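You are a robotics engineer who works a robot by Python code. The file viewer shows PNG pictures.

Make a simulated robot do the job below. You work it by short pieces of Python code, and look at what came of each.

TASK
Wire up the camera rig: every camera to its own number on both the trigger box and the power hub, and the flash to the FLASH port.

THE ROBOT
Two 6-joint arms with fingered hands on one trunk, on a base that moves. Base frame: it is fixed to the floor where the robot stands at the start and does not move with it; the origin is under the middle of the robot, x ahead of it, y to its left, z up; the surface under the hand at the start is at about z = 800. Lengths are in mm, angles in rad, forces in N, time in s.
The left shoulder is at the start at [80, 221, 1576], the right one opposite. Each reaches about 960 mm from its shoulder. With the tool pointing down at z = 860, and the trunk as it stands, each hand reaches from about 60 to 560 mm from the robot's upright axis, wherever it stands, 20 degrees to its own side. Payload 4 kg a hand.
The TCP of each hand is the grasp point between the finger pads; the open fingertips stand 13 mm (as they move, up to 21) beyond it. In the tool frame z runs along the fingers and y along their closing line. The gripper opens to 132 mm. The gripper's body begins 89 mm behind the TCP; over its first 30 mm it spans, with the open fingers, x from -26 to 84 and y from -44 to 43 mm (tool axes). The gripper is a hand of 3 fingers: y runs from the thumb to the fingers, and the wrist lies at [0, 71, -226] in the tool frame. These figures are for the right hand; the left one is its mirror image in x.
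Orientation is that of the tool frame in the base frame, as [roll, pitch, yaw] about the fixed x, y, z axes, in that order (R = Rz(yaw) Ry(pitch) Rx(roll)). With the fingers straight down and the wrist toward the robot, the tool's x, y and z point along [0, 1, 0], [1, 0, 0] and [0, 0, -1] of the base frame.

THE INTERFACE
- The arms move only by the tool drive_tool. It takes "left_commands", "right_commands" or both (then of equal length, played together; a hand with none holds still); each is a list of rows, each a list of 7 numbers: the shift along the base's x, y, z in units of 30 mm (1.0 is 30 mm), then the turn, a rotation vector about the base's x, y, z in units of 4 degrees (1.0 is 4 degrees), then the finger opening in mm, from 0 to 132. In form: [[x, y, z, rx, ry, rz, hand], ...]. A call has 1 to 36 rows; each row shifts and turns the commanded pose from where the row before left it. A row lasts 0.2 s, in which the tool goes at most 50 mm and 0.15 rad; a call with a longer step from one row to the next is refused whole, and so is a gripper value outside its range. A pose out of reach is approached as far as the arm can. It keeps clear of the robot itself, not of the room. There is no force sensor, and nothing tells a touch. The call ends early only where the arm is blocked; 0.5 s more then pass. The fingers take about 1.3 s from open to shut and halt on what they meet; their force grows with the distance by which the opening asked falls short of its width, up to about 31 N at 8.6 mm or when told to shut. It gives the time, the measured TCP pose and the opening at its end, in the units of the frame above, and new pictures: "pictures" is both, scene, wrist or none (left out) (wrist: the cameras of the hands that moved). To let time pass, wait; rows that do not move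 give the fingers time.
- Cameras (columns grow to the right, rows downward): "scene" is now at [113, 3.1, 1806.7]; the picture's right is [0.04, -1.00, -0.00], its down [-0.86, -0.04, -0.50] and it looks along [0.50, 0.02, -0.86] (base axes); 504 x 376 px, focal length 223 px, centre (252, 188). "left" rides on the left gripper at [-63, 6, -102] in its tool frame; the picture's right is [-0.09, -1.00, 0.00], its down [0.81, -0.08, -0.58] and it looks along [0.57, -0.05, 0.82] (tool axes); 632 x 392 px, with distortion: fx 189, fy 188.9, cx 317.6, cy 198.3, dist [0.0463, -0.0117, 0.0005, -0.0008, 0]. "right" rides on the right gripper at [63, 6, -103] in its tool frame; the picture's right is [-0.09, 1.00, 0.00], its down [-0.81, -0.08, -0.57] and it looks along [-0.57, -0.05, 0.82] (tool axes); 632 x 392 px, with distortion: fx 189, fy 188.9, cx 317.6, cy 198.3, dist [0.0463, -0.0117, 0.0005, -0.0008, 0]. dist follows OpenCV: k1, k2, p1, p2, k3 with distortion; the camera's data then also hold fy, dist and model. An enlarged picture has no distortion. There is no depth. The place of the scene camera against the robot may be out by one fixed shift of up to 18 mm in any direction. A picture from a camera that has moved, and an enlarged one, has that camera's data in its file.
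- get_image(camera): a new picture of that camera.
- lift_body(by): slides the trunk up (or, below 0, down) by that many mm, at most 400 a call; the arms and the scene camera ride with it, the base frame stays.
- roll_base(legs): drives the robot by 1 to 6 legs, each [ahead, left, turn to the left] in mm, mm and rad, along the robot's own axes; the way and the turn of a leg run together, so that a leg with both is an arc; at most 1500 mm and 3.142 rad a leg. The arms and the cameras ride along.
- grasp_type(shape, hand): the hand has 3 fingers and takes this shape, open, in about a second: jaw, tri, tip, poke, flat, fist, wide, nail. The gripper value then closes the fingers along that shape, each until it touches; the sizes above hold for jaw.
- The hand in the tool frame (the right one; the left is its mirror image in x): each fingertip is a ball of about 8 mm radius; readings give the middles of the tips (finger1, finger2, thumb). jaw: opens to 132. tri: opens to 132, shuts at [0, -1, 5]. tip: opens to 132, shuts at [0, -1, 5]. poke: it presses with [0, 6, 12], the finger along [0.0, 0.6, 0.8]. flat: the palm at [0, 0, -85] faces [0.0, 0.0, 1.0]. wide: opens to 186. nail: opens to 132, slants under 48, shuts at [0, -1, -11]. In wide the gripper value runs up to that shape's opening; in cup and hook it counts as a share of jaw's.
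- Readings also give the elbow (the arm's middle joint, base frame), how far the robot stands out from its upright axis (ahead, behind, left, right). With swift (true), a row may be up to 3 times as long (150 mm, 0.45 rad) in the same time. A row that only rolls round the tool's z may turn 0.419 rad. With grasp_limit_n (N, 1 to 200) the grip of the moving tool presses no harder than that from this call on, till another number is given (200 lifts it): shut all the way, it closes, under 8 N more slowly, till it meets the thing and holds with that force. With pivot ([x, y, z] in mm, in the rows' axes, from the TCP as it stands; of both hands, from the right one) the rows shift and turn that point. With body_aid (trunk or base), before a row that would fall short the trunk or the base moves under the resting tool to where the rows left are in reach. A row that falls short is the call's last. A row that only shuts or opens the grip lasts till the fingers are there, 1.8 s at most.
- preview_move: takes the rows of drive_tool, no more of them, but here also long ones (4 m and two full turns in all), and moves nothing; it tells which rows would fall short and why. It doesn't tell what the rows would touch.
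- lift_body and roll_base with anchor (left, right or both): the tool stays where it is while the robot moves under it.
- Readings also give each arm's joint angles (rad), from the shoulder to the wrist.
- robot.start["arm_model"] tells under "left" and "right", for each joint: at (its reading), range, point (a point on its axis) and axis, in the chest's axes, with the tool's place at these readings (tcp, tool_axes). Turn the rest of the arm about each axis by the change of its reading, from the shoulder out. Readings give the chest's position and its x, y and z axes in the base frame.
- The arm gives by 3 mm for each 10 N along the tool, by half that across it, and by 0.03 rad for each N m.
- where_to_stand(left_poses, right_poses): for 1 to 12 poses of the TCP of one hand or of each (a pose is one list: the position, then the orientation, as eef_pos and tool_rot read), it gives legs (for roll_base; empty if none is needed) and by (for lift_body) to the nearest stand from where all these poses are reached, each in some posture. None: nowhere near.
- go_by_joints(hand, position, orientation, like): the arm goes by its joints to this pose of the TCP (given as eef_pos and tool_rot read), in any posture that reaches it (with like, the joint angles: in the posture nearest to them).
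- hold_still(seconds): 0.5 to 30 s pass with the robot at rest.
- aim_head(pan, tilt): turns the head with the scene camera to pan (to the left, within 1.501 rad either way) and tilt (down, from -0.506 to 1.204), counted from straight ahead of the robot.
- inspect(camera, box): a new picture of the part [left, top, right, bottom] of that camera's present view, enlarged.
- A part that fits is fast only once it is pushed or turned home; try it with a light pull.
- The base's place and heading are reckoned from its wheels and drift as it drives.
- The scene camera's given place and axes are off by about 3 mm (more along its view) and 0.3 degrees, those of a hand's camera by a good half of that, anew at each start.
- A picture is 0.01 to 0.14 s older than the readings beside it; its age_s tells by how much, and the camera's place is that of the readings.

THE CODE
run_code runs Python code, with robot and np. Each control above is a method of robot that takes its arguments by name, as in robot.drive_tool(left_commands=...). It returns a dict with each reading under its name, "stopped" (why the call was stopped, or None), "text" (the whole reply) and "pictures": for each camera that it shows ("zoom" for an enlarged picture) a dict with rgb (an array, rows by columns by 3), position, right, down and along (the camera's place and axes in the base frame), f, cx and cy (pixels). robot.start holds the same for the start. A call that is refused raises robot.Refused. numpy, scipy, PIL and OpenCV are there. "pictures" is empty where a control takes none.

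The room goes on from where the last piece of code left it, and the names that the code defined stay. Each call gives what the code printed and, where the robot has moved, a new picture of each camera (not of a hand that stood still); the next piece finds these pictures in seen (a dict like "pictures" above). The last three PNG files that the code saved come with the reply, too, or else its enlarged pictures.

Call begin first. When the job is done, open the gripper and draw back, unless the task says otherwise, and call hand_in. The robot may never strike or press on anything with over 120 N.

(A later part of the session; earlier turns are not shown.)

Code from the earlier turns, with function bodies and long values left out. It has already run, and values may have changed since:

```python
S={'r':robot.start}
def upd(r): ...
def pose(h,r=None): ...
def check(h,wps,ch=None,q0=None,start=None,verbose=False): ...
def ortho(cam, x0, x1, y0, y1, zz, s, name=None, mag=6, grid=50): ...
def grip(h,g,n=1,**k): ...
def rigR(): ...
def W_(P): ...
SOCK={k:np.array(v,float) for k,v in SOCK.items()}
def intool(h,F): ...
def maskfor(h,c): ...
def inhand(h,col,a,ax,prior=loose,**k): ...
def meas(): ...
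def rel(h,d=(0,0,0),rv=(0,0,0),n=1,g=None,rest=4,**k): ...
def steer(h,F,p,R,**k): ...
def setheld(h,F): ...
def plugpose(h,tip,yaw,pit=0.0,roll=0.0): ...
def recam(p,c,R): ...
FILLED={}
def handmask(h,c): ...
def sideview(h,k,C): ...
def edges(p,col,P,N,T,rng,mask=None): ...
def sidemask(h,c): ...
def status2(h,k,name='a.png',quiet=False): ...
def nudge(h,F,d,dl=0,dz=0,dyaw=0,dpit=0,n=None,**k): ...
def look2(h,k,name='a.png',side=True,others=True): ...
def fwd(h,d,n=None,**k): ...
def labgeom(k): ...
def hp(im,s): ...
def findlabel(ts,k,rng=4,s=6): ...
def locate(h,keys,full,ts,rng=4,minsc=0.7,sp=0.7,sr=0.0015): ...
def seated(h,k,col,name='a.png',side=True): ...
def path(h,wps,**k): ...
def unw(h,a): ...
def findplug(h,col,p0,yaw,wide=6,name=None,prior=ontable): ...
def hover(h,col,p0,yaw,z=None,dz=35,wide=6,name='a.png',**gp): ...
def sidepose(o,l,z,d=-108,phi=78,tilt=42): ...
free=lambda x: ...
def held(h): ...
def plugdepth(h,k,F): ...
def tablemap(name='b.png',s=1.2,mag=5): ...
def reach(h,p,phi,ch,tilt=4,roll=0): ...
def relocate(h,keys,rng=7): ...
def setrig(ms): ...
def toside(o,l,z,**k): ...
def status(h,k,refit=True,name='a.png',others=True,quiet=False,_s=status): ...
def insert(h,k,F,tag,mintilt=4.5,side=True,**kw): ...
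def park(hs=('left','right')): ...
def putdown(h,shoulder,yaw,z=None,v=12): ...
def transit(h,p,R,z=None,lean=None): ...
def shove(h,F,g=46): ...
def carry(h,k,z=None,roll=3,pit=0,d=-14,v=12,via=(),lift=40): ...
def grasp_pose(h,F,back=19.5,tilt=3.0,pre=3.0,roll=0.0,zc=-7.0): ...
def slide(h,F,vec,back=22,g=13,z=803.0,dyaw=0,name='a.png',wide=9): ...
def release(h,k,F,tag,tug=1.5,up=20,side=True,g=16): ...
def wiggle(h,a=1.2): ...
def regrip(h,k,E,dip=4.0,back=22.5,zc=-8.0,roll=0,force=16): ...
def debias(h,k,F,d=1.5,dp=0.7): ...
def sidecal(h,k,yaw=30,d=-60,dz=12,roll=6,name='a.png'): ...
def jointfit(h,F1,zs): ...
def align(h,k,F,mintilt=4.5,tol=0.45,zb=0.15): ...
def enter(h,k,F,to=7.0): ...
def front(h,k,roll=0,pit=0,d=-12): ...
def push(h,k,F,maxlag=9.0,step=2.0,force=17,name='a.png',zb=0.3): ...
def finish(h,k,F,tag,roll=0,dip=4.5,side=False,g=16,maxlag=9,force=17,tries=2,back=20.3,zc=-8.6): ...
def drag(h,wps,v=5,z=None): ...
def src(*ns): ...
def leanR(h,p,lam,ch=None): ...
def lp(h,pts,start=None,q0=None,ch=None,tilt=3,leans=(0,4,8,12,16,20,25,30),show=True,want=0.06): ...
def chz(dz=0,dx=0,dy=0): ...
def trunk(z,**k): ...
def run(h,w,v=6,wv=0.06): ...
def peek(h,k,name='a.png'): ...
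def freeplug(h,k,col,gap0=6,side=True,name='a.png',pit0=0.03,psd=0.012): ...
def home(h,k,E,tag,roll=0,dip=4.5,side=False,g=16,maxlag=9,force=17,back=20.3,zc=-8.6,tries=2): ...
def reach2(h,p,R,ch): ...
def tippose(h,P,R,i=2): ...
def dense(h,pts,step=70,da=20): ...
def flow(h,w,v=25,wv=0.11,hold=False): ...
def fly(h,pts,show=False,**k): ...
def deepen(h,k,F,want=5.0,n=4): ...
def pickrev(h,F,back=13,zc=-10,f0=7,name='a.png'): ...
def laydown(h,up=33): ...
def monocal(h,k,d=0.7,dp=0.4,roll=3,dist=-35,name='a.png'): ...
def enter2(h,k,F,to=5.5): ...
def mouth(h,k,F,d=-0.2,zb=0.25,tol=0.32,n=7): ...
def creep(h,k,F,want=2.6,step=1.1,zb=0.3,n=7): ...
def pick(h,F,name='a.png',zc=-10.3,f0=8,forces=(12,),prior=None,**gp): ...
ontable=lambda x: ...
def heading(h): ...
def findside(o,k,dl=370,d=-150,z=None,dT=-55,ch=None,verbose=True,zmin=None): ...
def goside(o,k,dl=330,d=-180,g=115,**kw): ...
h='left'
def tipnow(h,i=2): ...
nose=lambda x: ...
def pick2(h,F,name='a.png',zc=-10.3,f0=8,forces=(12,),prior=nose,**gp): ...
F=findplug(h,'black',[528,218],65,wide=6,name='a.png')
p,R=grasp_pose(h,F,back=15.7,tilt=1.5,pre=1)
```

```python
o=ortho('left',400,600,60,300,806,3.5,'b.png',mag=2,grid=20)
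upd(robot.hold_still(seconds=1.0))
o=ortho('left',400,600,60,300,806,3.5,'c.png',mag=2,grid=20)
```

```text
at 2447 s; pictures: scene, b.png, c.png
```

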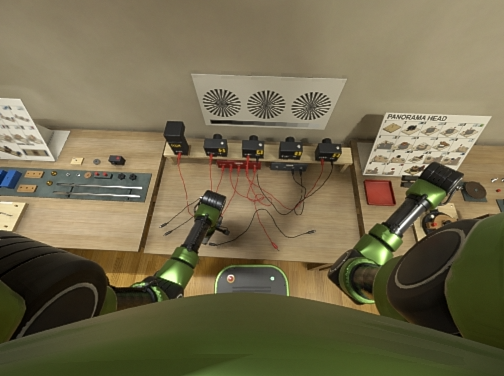

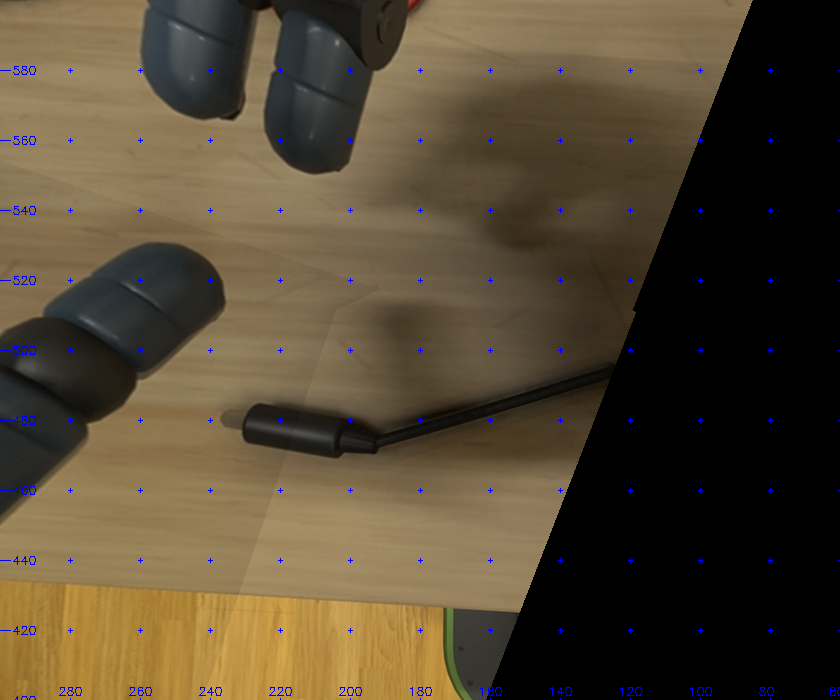

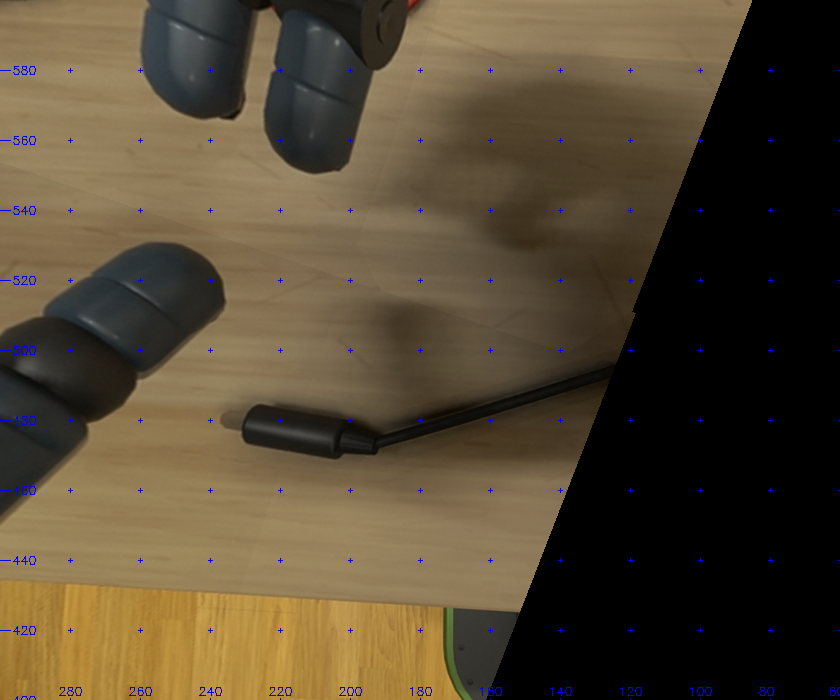

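```python
fly(h,[(480,220,840,82,2)],show=True)
F=findplug(h,'black',[479,229],82,wide=6,name='a.png'); F['yaw']=unw(h,F['yaw']); print(F['p'],F['yaw'],F['n'])
p,R=grasp_pose(h,F,back=15.7,tilt=1.5,pre=1); print(check(h,[(p+[0,0,14],R)]),check(h,[(p+[0,0,14],R),(p-[0,0,4],R)]),S['r']['chest position'])
```

```text
lean/marg/elbow 4/0.10/e1.5
black shoulder [479.04 229.44 805.79] yaw 79.8 pit -0.0 n 190/230 sd [0.02 0.04 0.04] {0: (48, 0.02), 1: (54, -0.02), 2: (57, -0.04), 3: (6, -0.06), 4: (0, -0.3), 5: (12, 0.05), 6: (13, 0.05)}
[479.04 229.44 805.79] 79.78934938352018 190
{'q': array([-0.26, -0.18,  0.  ,  1.36,  0.03, -1.88,  0.08]), 'marg': np.float64(0.127), 'err': np.float64(0.0), 'minw': np.float64(1.88)} {'q': array([-0.26, -0.15,  0.  ,  1.27,  0.03, -1.82,  0.08]), 'marg': np.float64(0.127), 'err': np.float64(0.0), 'minw': np.float64(1.82)} [204.9, 46.1, 1578.4]
at 2450 s; pictures: scene, left, a.png
```

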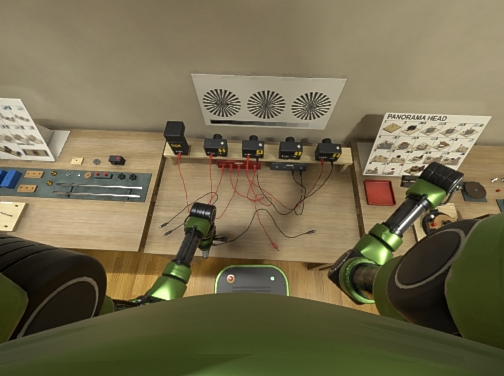

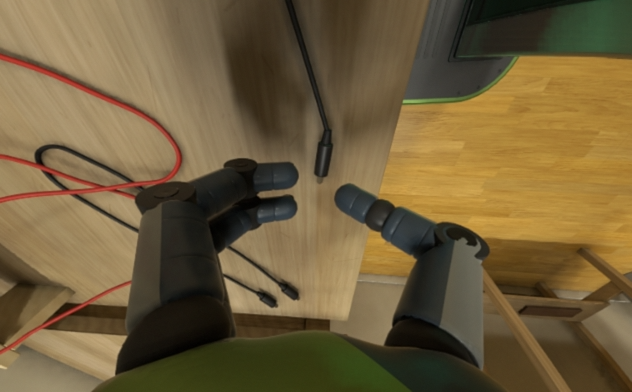

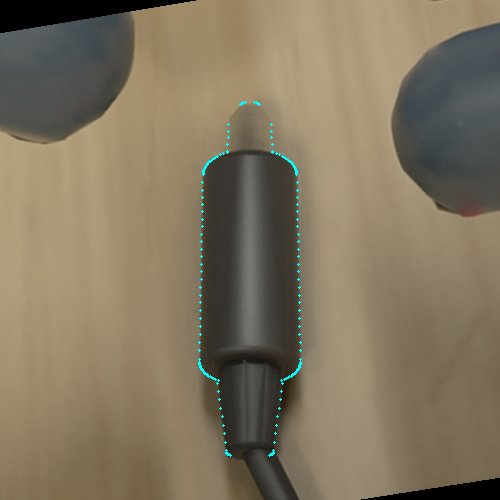

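```python
Fb=pick(h,F,back=15.7,tilt=1.5,pre=1)
fly(h,[(490,190,818,60,2),(540,150,825,25,2),(610,145,845,3,2)],v=12,hold=True,show=True)
print(W_(SOCK['2D']),FILLED)
```

```text
above [15.85 -1.44 -1.64] [478.89 229.   805.77] 167
down [15.21 -0.53 -7.89] 126 zmid -8.3
gaps [10.2, 7.9, 6.9]
  in tool [17.17 -2.1  -6.29] yaw -6.4 dip 0.1 tip [26.12 -3.09 -6.28] n 96 | world [478.4  230.93 812.53] 85.2 1.5
  zmid -6.3
lean/marg/elbow 0/0.11/e1.3 0/0.13/e1.3 0/0.18/e1.2 0/0.25/e1.2 0/0.33/e1.2
gaps [6.8] 6.9 [610.5 144.9 845.1]
[864.59 179.13 924.93] {'TF': 'A', 'FS': 'A', '2S': 'B', 'T1': 'D', 'T2': 'B', 'T3': 'E', 'T4': 'C', '4S': 'C', 'P4': 'R1', '3S': 'E', 'P3': 'R2', '3D': 'R2', '4D': 'R1'}
at 2465 s; pictures: scene, left, a.png
```

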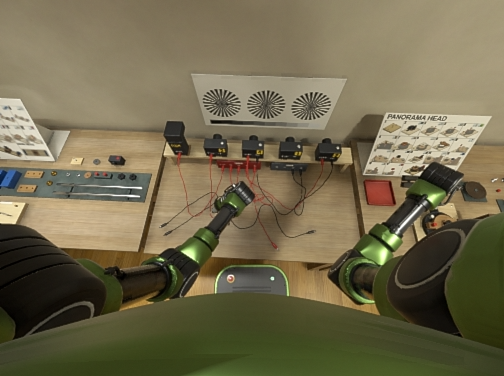

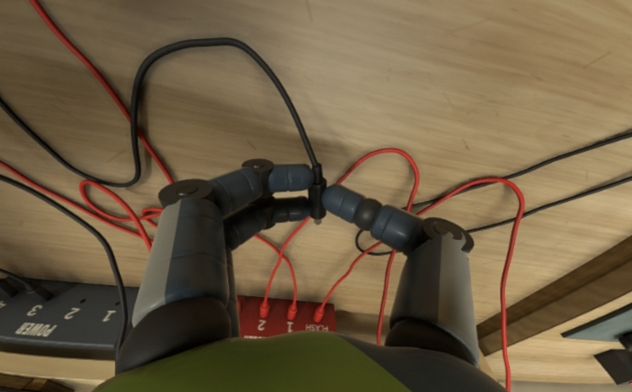

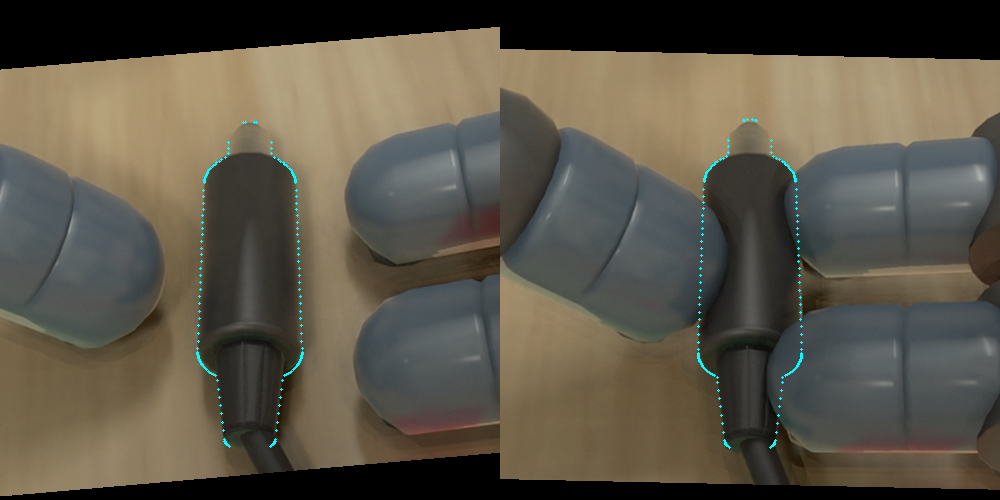

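```python
k='2D'
fly(h,[(670,155,880,0,2)],v=12,hold=True,show=True)
trunk(1480,anchor='left'); print(S['r']['left_finger_gap'],pose('right')[0])
fly(h,[(755,168,925,-3,2)],v=12,hold=True,show=True)
goside('right',k); print(S['r']['left_finger_gap'])
F=sidecal(h,k,yaw=22,d=-55,dz=10,roll=3)
```

```text
lean/marg/elbow 0/0.35/e1.2
gaps [6.9] 6.9 [671.1 154.7 879.8]
chest [205.7, 44.6, 1481.1]
6.9 [ 639.8 -547.7  973.3]
lean/marg/elbow 0/0.13/e1.5 0/0.15/e1.4
gaps [6.9] 6.9 [754.5 167.4 926.5]
right 2D -180 (array([713.72, -28.81, 970.58]), (72, 45, np.float64(0.52), 1, 196, -58, 950))
6.1
  in tool [16.91 -2.09 -5.3 ] yaw -6.8 dip 3.0 tip [25.83 -3.15 -4.83] n 98 | world [799.75 169.86 934.69] -25.8 -3.2
  depth corr [ 1.17  1.08 -0.14]
2D tip(d,l,z) [-54.31 -15.     8.37] yaw -22.1 pit -3.1 n 96 side 39 | mono [-55.   -14.66   9.24] -3.2 | slip [ 0.77 -0.07  0.9 ] rings 2D 2d 2
hold [17.67 -2.16 -4.4 ] dip 2.9
at 2488 s; pictures: scene, right, left, a.png
```

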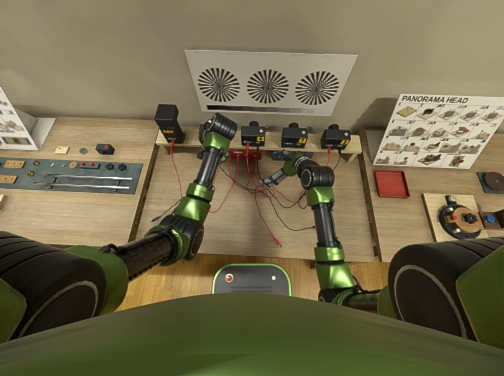

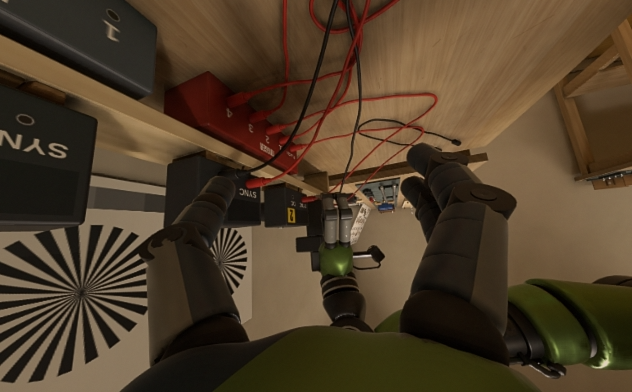

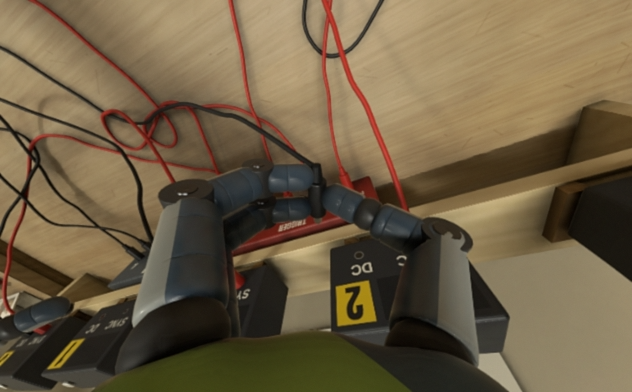

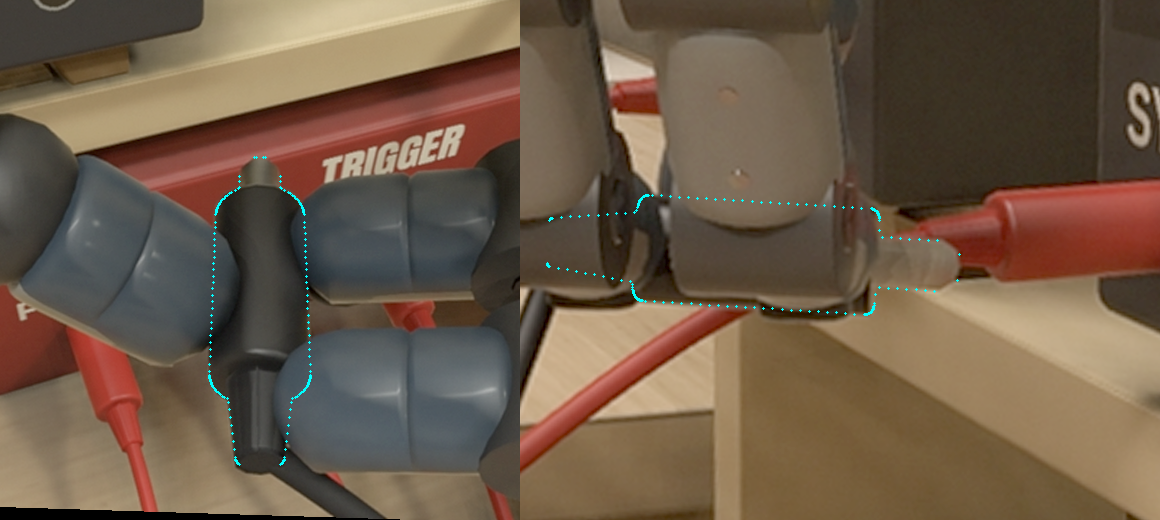

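```python
print(S['r']['left_finger_gap'])
F=front(h,k); print(S['r']['left_finger_gap'])
F=align(h,k,F,mintilt=-0.5); print(S['r']['left_finger_gap'])
F2=status2(h,k,name='a.png')
```

```text
6.0
2D [-11.69  -0.57  -2.05] y-0.1 p0.1 6
6.0
dip 2.9, plug pitch 0.0
2D [-1.11  0.28  0.72] y-0.2 p0.1 6
2D [-1.18  0.27  0.72] y-0.2 p0.2 6
2D [-1.08 -0.04 -0.08] y-0.2 p0.2 6
6.0
  depth corr [ 0.11 -0.32  0.1 ]
2D tip(d,l,z) [-1.34  0.03  0.13] yaw -0.1 pit -0.4 n 90 side 11 | mono [-1.41  0.03  0.23] 0.2 | slip [-0.24 -0.02 -0.3 ] rings 2D 2d 4s t3 4d t4 0
at 2500 s; pictures: scene, left, a.png
```

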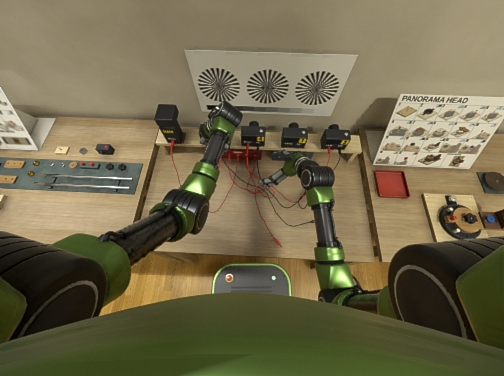

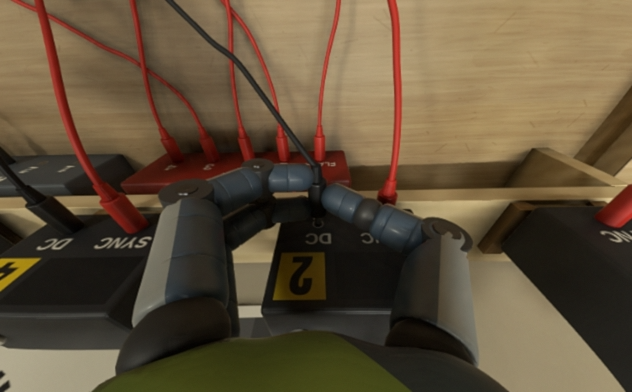

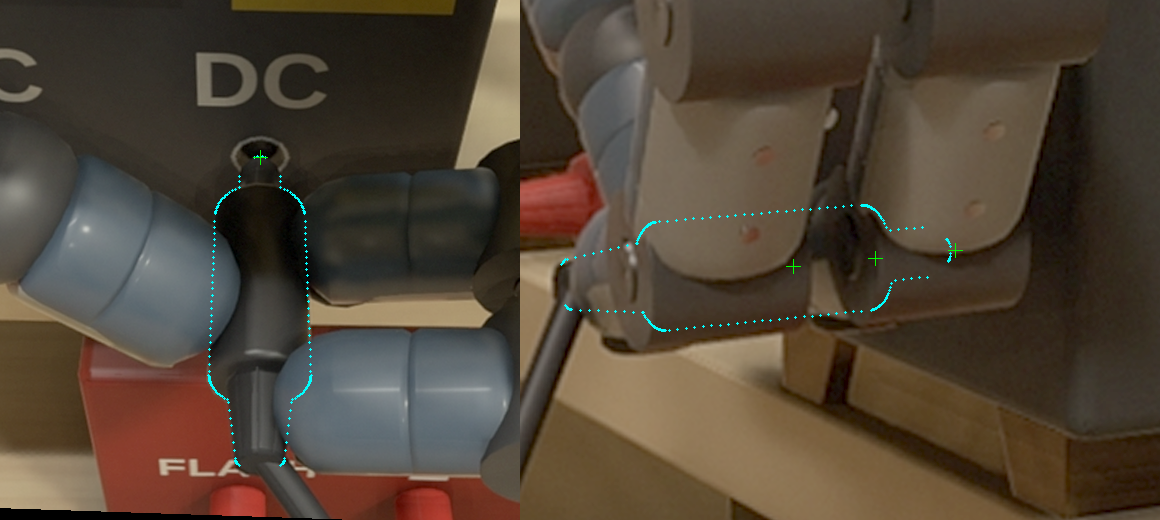

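```python
F=mouth(h,k,F,n=5); print(S['r']['left_finger_gap']); F=creep(h,k,F); print(S['r']['left_finger_gap'])
```

```text
2D [-0.98 -0.35  0.08] y-0.2 p0.2 6
2D [ 0.08 -0.07  0.36] y-0.2 p0.1 6
6.2
hand [ 0.08 -0.08  0.36] plug depth 0.1 yaw -0.2 pit 0.0 n 89 grip 6.2
hand [ 0.06 -0.32  0.54] plug depth 0.1 yaw 0.2 pit -0.1 n 86 grip 6.1
hand [ 0.75 -0.46  0.74] plug depth 0.7 yaw 0.6 pit -0.2 n 86 grip 6.1
hand [1.87 0.15 0.62] plug depth 1.9 yaw -0.4 pit 0.0 n 82 grip 6.3
hand [ 2.97  0.15 -0.45] plug depth 2.3 yaw -0.3 pit 0.4 n 87 grip 6.3
hand [ 3.27  0.14 -0.13] plug depth 2.7 yaw -0.4 pit 0.2 n 82 grip 6.3
6.3
at 2509 s; pictures: scene, left, a.png
```

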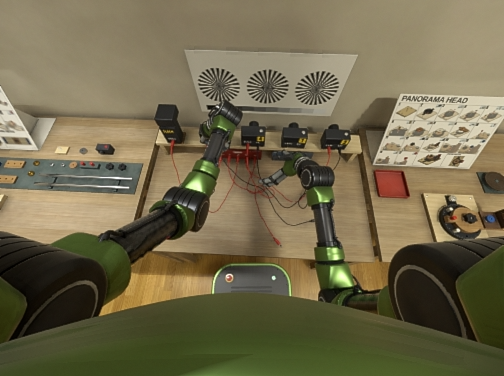

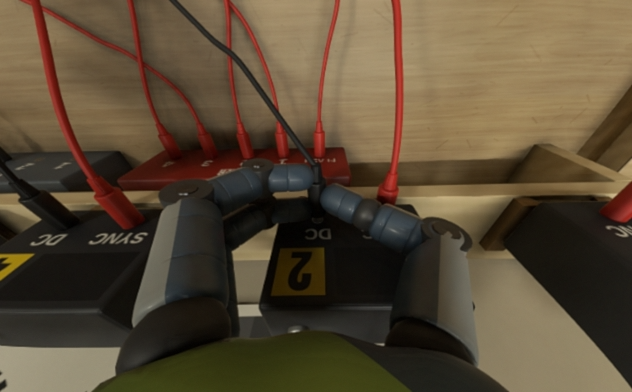

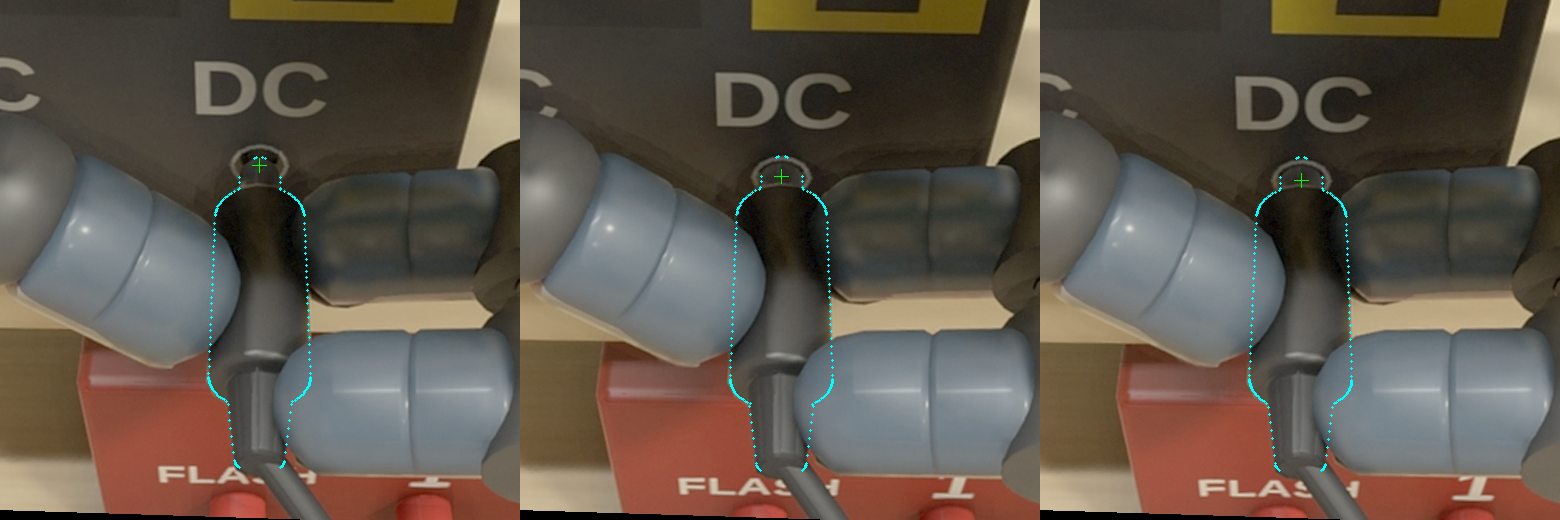

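```python
F=deepen(h,k,F,5.0,n=5); print(F['cmd'],F['tip'])
```

```text
hand [4.02 0.29 0.3 ] plug depth 3.7 yaw -0.9 pit 0.3 n 82 grip 6.3
hand [ 4.8  -0.03  0.54] plug depth 4.4 yaw -0.4 pit 0.0 n 76 grip 6.3
hand [ 5.42 -0.04  1.49] plug depth 5.3 yaw -0.6 pit -0.2 n 75 grip 6.2
9.483277938791467 [ 5.42 -0.04  1.49]
at 2514 s; pictures: scene, a.png
```

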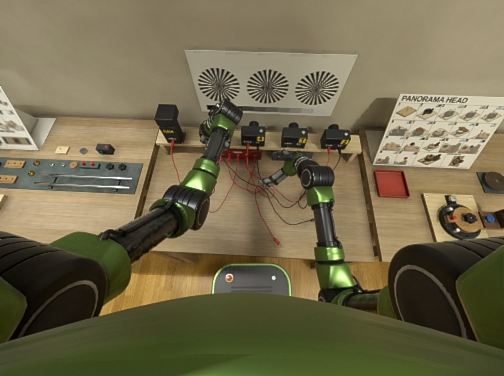

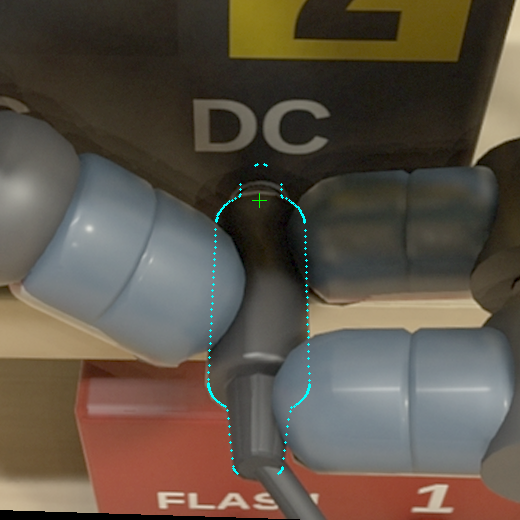

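```python
E=finish(h,k,F,'L1',roll=0,dip=3,side=False)
print(FILLED)
```

```text
plug [-3.62 -0.02 -0.06] yaw 0.1 pit 0.2 n 169
hold [20.3  -1.22 -7.4 ] gap 7.1
2D [ 5.37  0.12 -0.28] y0.0 p0.3 5
cmd 7.4 hand [5.75 0.33 0.25] gap 3.2 yaw 0.9 n 73 grip 6.7
cmd 9.4 hand [6.05 0.69 0.22] gap 3.2 yaw 0.3 n 73 grip 6.7
cmd 11.4 hand [6.41 0.52 0.26] gap 3.0 yaw 0.7 n 68 grip 6.7
cmd 13.4 hand [7.19 0.54 0.06] gap 2.6 yaw 0.6 n 74 grip 6.7
cmd 15.4 hand [10.54  0.57  0.26] gap -1.6 yaw 1.0 n 55 grip 6.6
home
after light pull, hand [9.57 0.57 0.83]
2D shoulder [ 0.21 -0.04  0.05] yaw 0.6 pit -1.7 n 130 2d tf
{'TF': 'A', 'FS': 'A', '2S': 'B', 'T1': 'D', 'T2': 'B', 'T3': 'E', 'T4': 'C', '4S': 'C', 'P4': 'R1', '3S': 'E', 'P3': 'R2', '3D': 'R2', '4D': 'R1', '2D': 'L1'}
at 2544 s; pictures: scene, left, a.png
```

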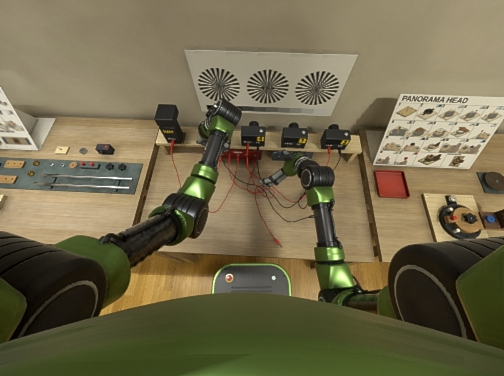

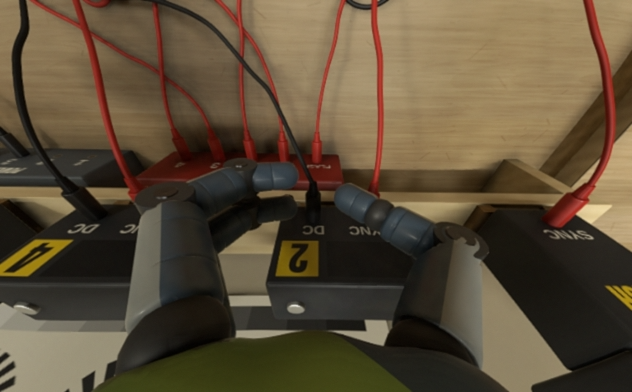

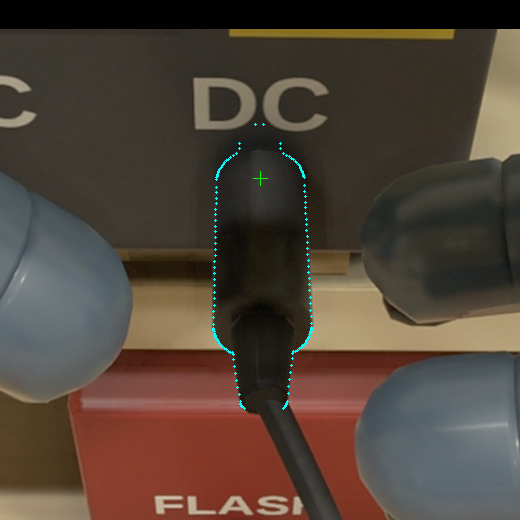

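```python
p,R=pose('right'); path('right',[(p+rigR()@[-25,0,10],R)]); grip('right',22,5); park(['right'])
print(pose('left')[0]); rel('left',[-20,0,20],n=3); park(['left']); grip('left',22,2)
trunk(1545)
M=tablemap('b.png',1.45,mag=6)
```

```text
[823.7 183.5 937.7]
chest [204.4, 46.1, 1543.4]
at 2563 s; pictures: scene, right, left, b.png
```

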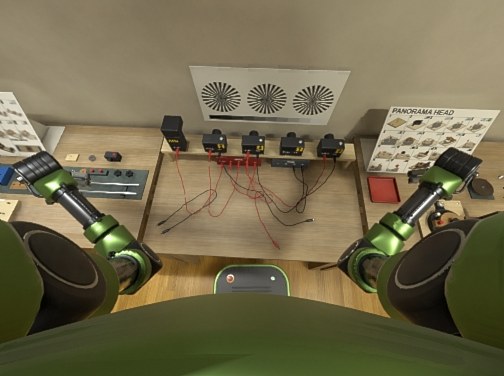

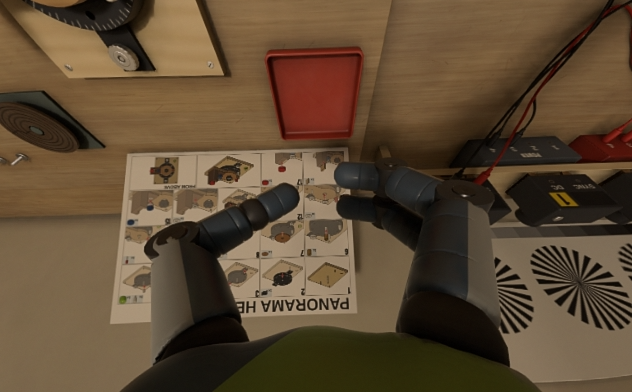

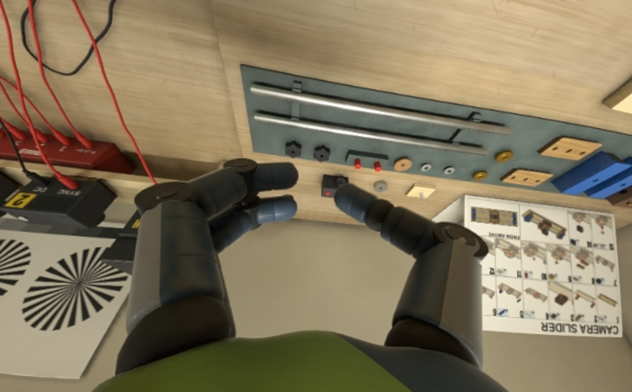

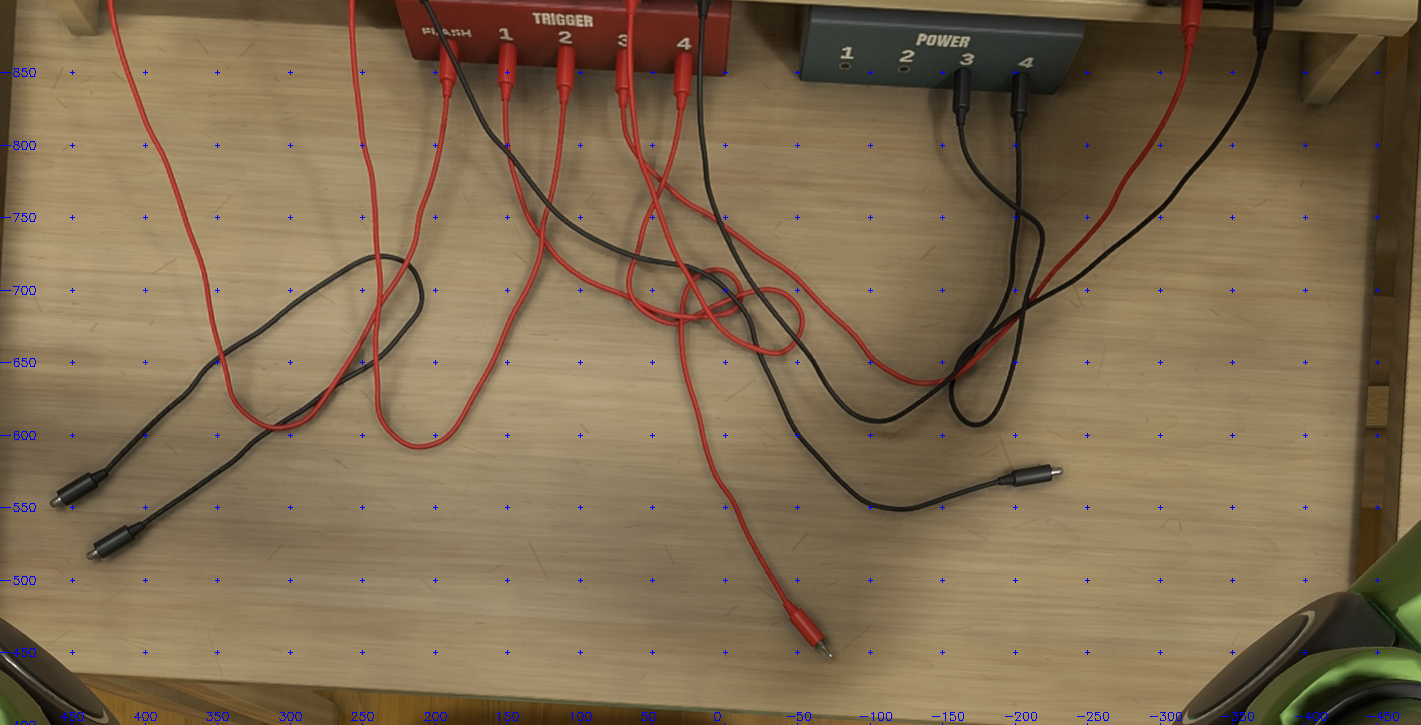

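```python
h='right'; k='P2'
trunk(1570)
fly(h,[(600,-400,980,-45,10),(574,-218,850,-81,3)],show=True)
F=findplug(h,'black',[573,-229],-81,wide=9,name='a.png'); F['yaw']=unw(h,F['yaw']); print(F['p'],F['yaw'],F['n'])
p,R=grasp_pose(h,F,tilt=4); print(check(h,[(p+[0,0,14],R)]),check(h,[(p+[0,0,14],R),(p-[0,0,4],R)]),S['r']['chest position'])
```

```text
chest [204.1, 46.9, 1569.8]
lean/marg/elbow 0/0.47/e1.7 0/0.36/e1.7 0/0.22/e1.7 0/0.11/e1.6 4/0.07/e1.6 8/0.09/e1.5 4/0.06/e1.4
black shoulder [ 573.31 -230.24  805.82] yaw -80.8 pit 0.0 n 208/222 sd [0.03 0.04 0.04] {0: (47, 0.02), 1: (49, 0.07), 2: (58, 0.01), 3: (7, -0.17), 4: (12, -0.15), 5: (18, 0.04), 6: (17, 0.14)}
[ 573.31 -230.24  805.82] -80.80864713224352 208
{'q': array([ 0.01,  0.04,  0.  ,  1.15, -0.21, -1.86, -0.2 ]), 'marg': np.float64(0.105), 'err': np.float64(0.0), 'minw': np.float64(1.86)} {'q': array([ 0.01,  0.08,  0.  ,  1.05, -0.21, -1.8 , -0.19]), 'marg': np.float64(0.105), 'err': np.float64(0.0), 'minw': np.float64(1.8)} [204.6, 48.4, 1571.2]
at 2571 s; pictures: scene, right, left, a.png
```

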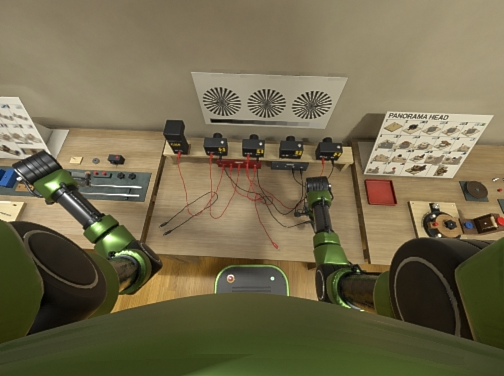

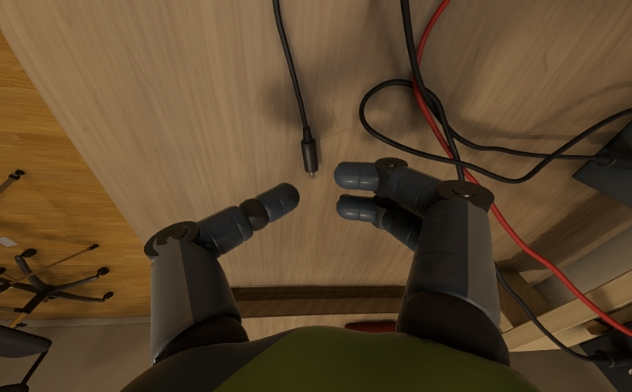

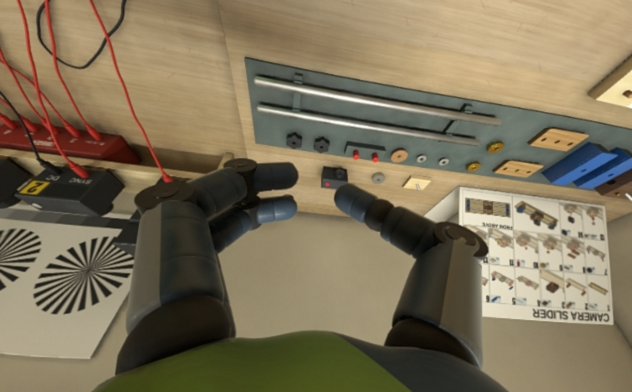

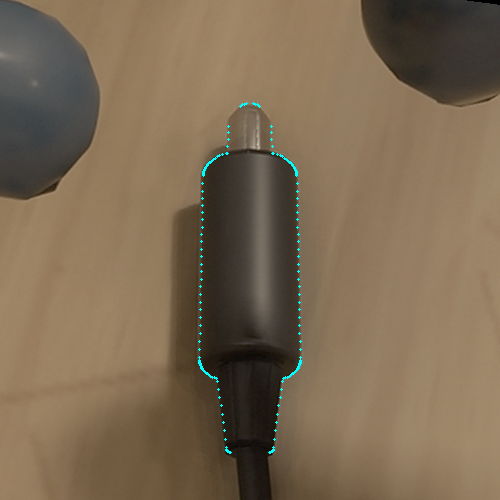

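```python
Fb=pick(h,F,tilt=4)
fly(h,[(585,-200,828,-65,4),(625,-160,838,-30,4),(670,-135,838,-8,4)],v=12,hold=True,show=True)
print(W_(SOCK['P2']))
```

```text
above [-17.19  -1.67  -1.93] [ 573.97 -229.51  805.78] 171
down [-19.31  -2.02  -6.66] 169 zmid -7.9
gaps [5.9, 5.8, 5.3]
  in tool [-20.76  -1.65  -5.16] yaw -3.7 dip 1.4 tip [-29.74  -2.23  -4.94] n 78 | world [ 573.79 -231.07  813.84] -81.3 2.4
  zmid -5.7
lean/marg/elbow 0/0.13/e1.2 0/0.18/e1.2 0/0.26/e1.2 0/0.36/e1.2 0/0.46/e1.1
gaps [5.5] 0.0 [ 668.2 -137.2  837.5]
[ 844.79 -128.23  821.93]
at 2586 s; pictures: scene, right, a.png
```

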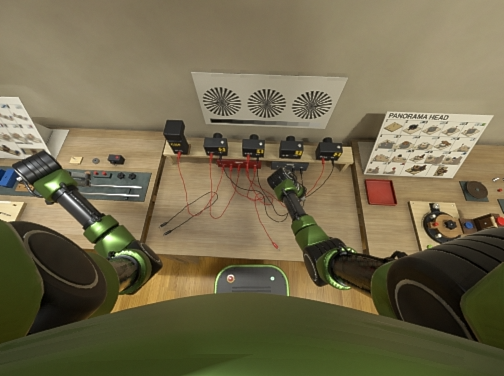

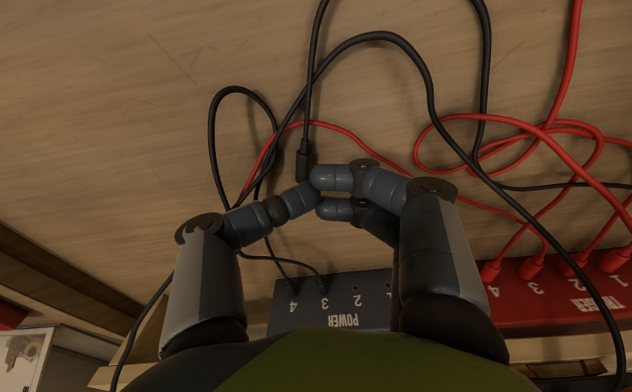

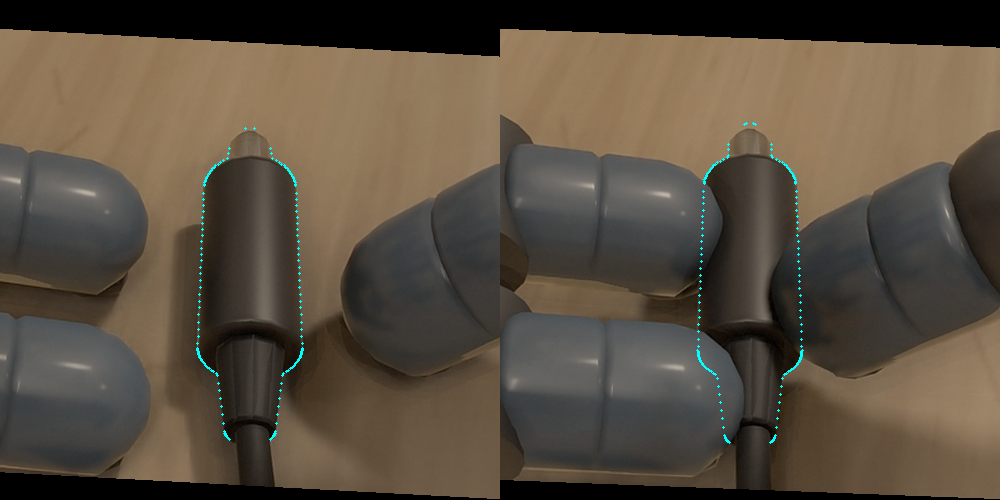

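```python
grip(h,22,3); rel(h,[10,-5,15],n=2)
o=ortho('right',560,760,-240,-20,806,4,'b.png',mag=2.2,grid=20)
```

```text
at 2589 s; pictures: scene, right, b.png
```

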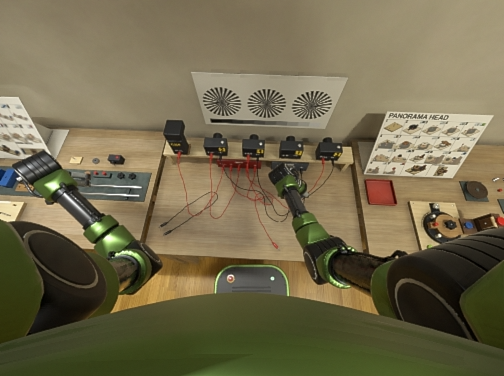

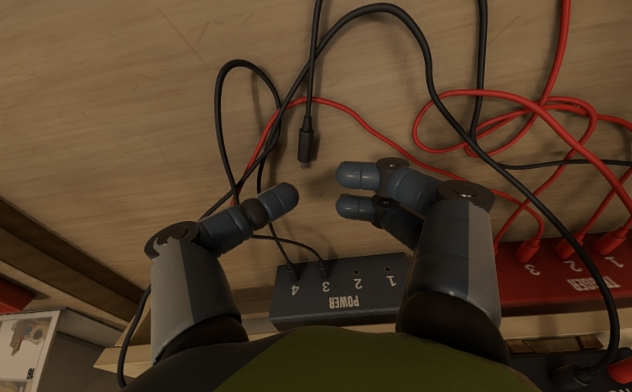

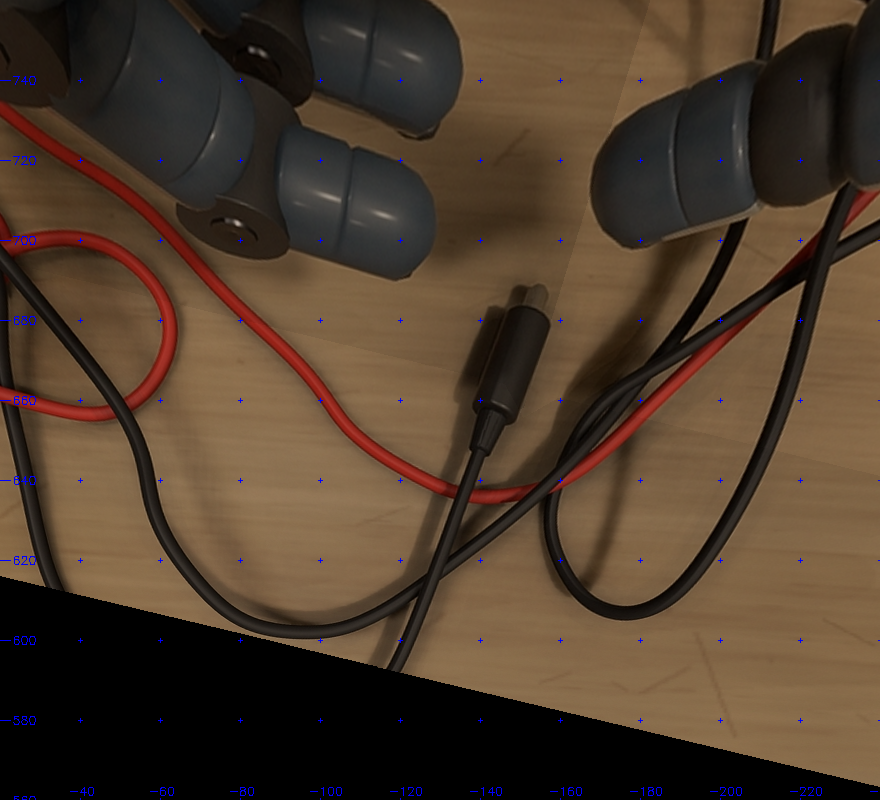

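```python
print(pose('left')[0]); trunk(1510,anchor='right')
fly(h,[(680,-150,845,-21,2)])
F=findplug(h,'black',[681,-152],-21,wide=6,name='c.png'); print(F['p'],F['yaw'],F['n']); assert F['n']>120
F=slide(h,F,[50,14],back=11,z=803,dyaw=15,name='a.png'); print(F['p'],F['yaw'],F['n'])
o=ortho('right',620,820,-240,-20,806,4,'b.png',mag=2.2,grid=20)
```

```text
[ 649.2  646.2 1092.4]
chest [205.6, 48.4, 1514.1]
black shoulder [ 680.94 -152.67  805.78] yaw -20.5 pit -0.0 n 214/238 sd [0.03 0.03 0.04] {0: (48, -0.01), 1: (49, -0.11), 2: (64, -0.06), 3: (7, -0.09), 5: (18, 0.04), 6: (28, -0.01)}
[ 680.94 -152.67  805.78] -20.46073350126103 214
black shoulder [ 715.22 -142.19  805.8 ] yaw -1.8 pit -0.0 n 40/246 sd [0.12 0.2  0.04] {0: (1, 0.14), 2: (24, -0.0), 5: (3, 0.19), 6: (12, -0.01)}
[ 715.22 -142.19  805.8 ] -1.7768665239848223 40
at 2604 s; pictures: scene, right, left, c.png, a.png, b.png
```

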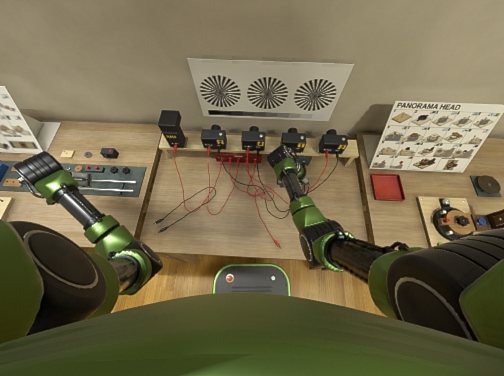

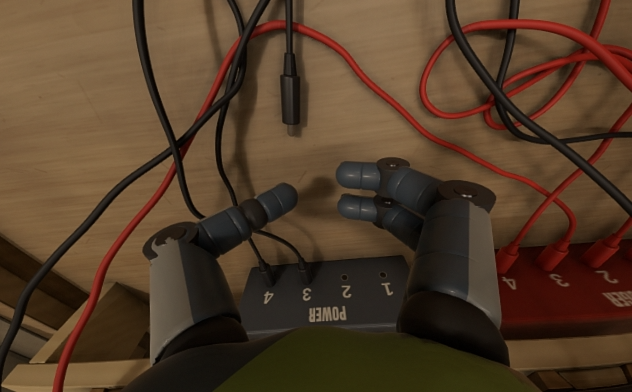

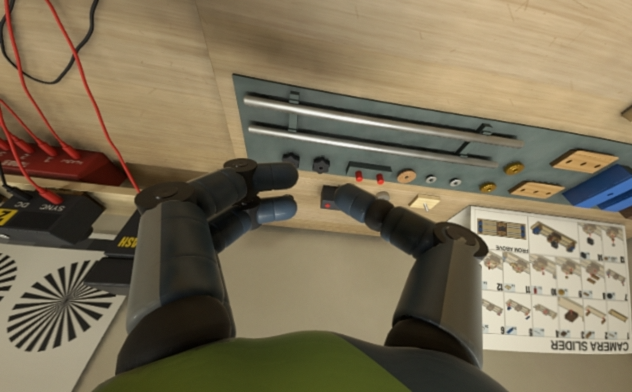

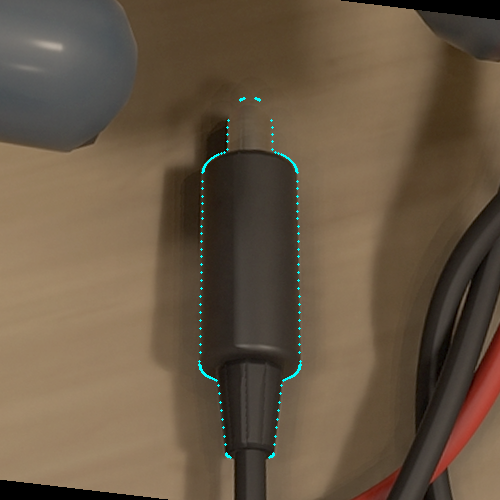

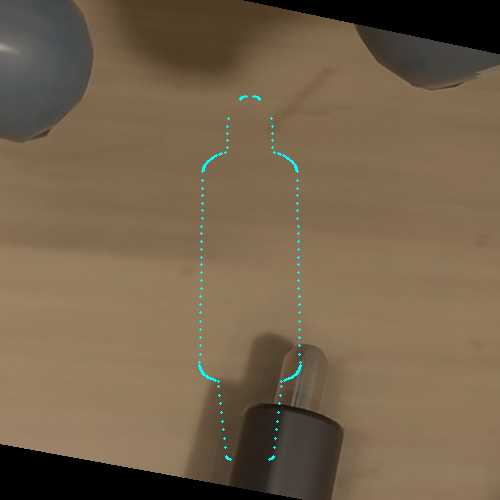

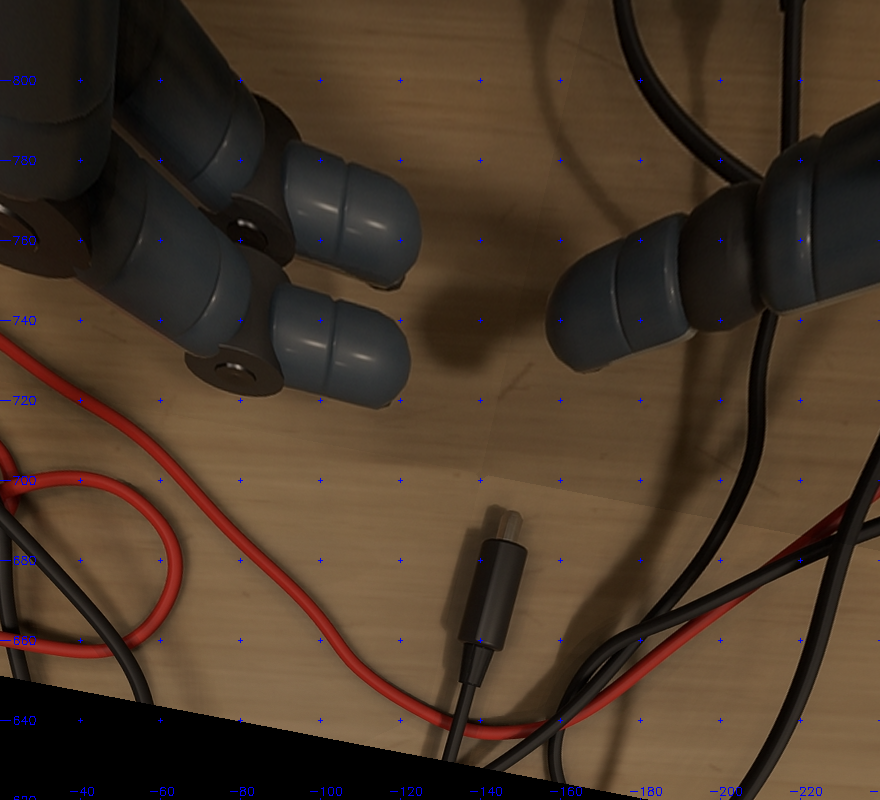

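```python
grip(h,22,2)
F=findplug(h,'black',[684,-147],-13.5,wide=3,name='c.png'); print(F['p'],F['yaw'],F['n']); assert F['n']>120
Fb=pick(h,F,back=16,tilt=3.5,pre=1,zc=-11)
```

```text
black shoulder [ 683.8  -146.48  805.77] yaw -14.5 pit 0.0 n 219/292 sd [0.03 0.02 0.04] {0: (48, -0.02), 1: (70, -0.07), 2: (82, -0.07), 3: (6, -0.13), 5: (13, 0.07)}
[ 683.8  -146.48  805.77] -14.498271692163636 219
above [-16.35  -0.98  -1.48] [ 684.15 -144.9   805.79] 121
down [-15.57  -0.45  -6.67] 125 zmid -7.6
gaps [8.0, 7.6, 6.8]
  in tool [-14.77  -1.37  -5.73] yaw -2.7 dip 3.4 tip [-23.75  -1.79  -5.19] n 97 | world [ 684.27 -146.96  814.42] -16.5 0.0
  zmid -6.6
at 2614 s; pictures: scene, right, c.png, a.png
```

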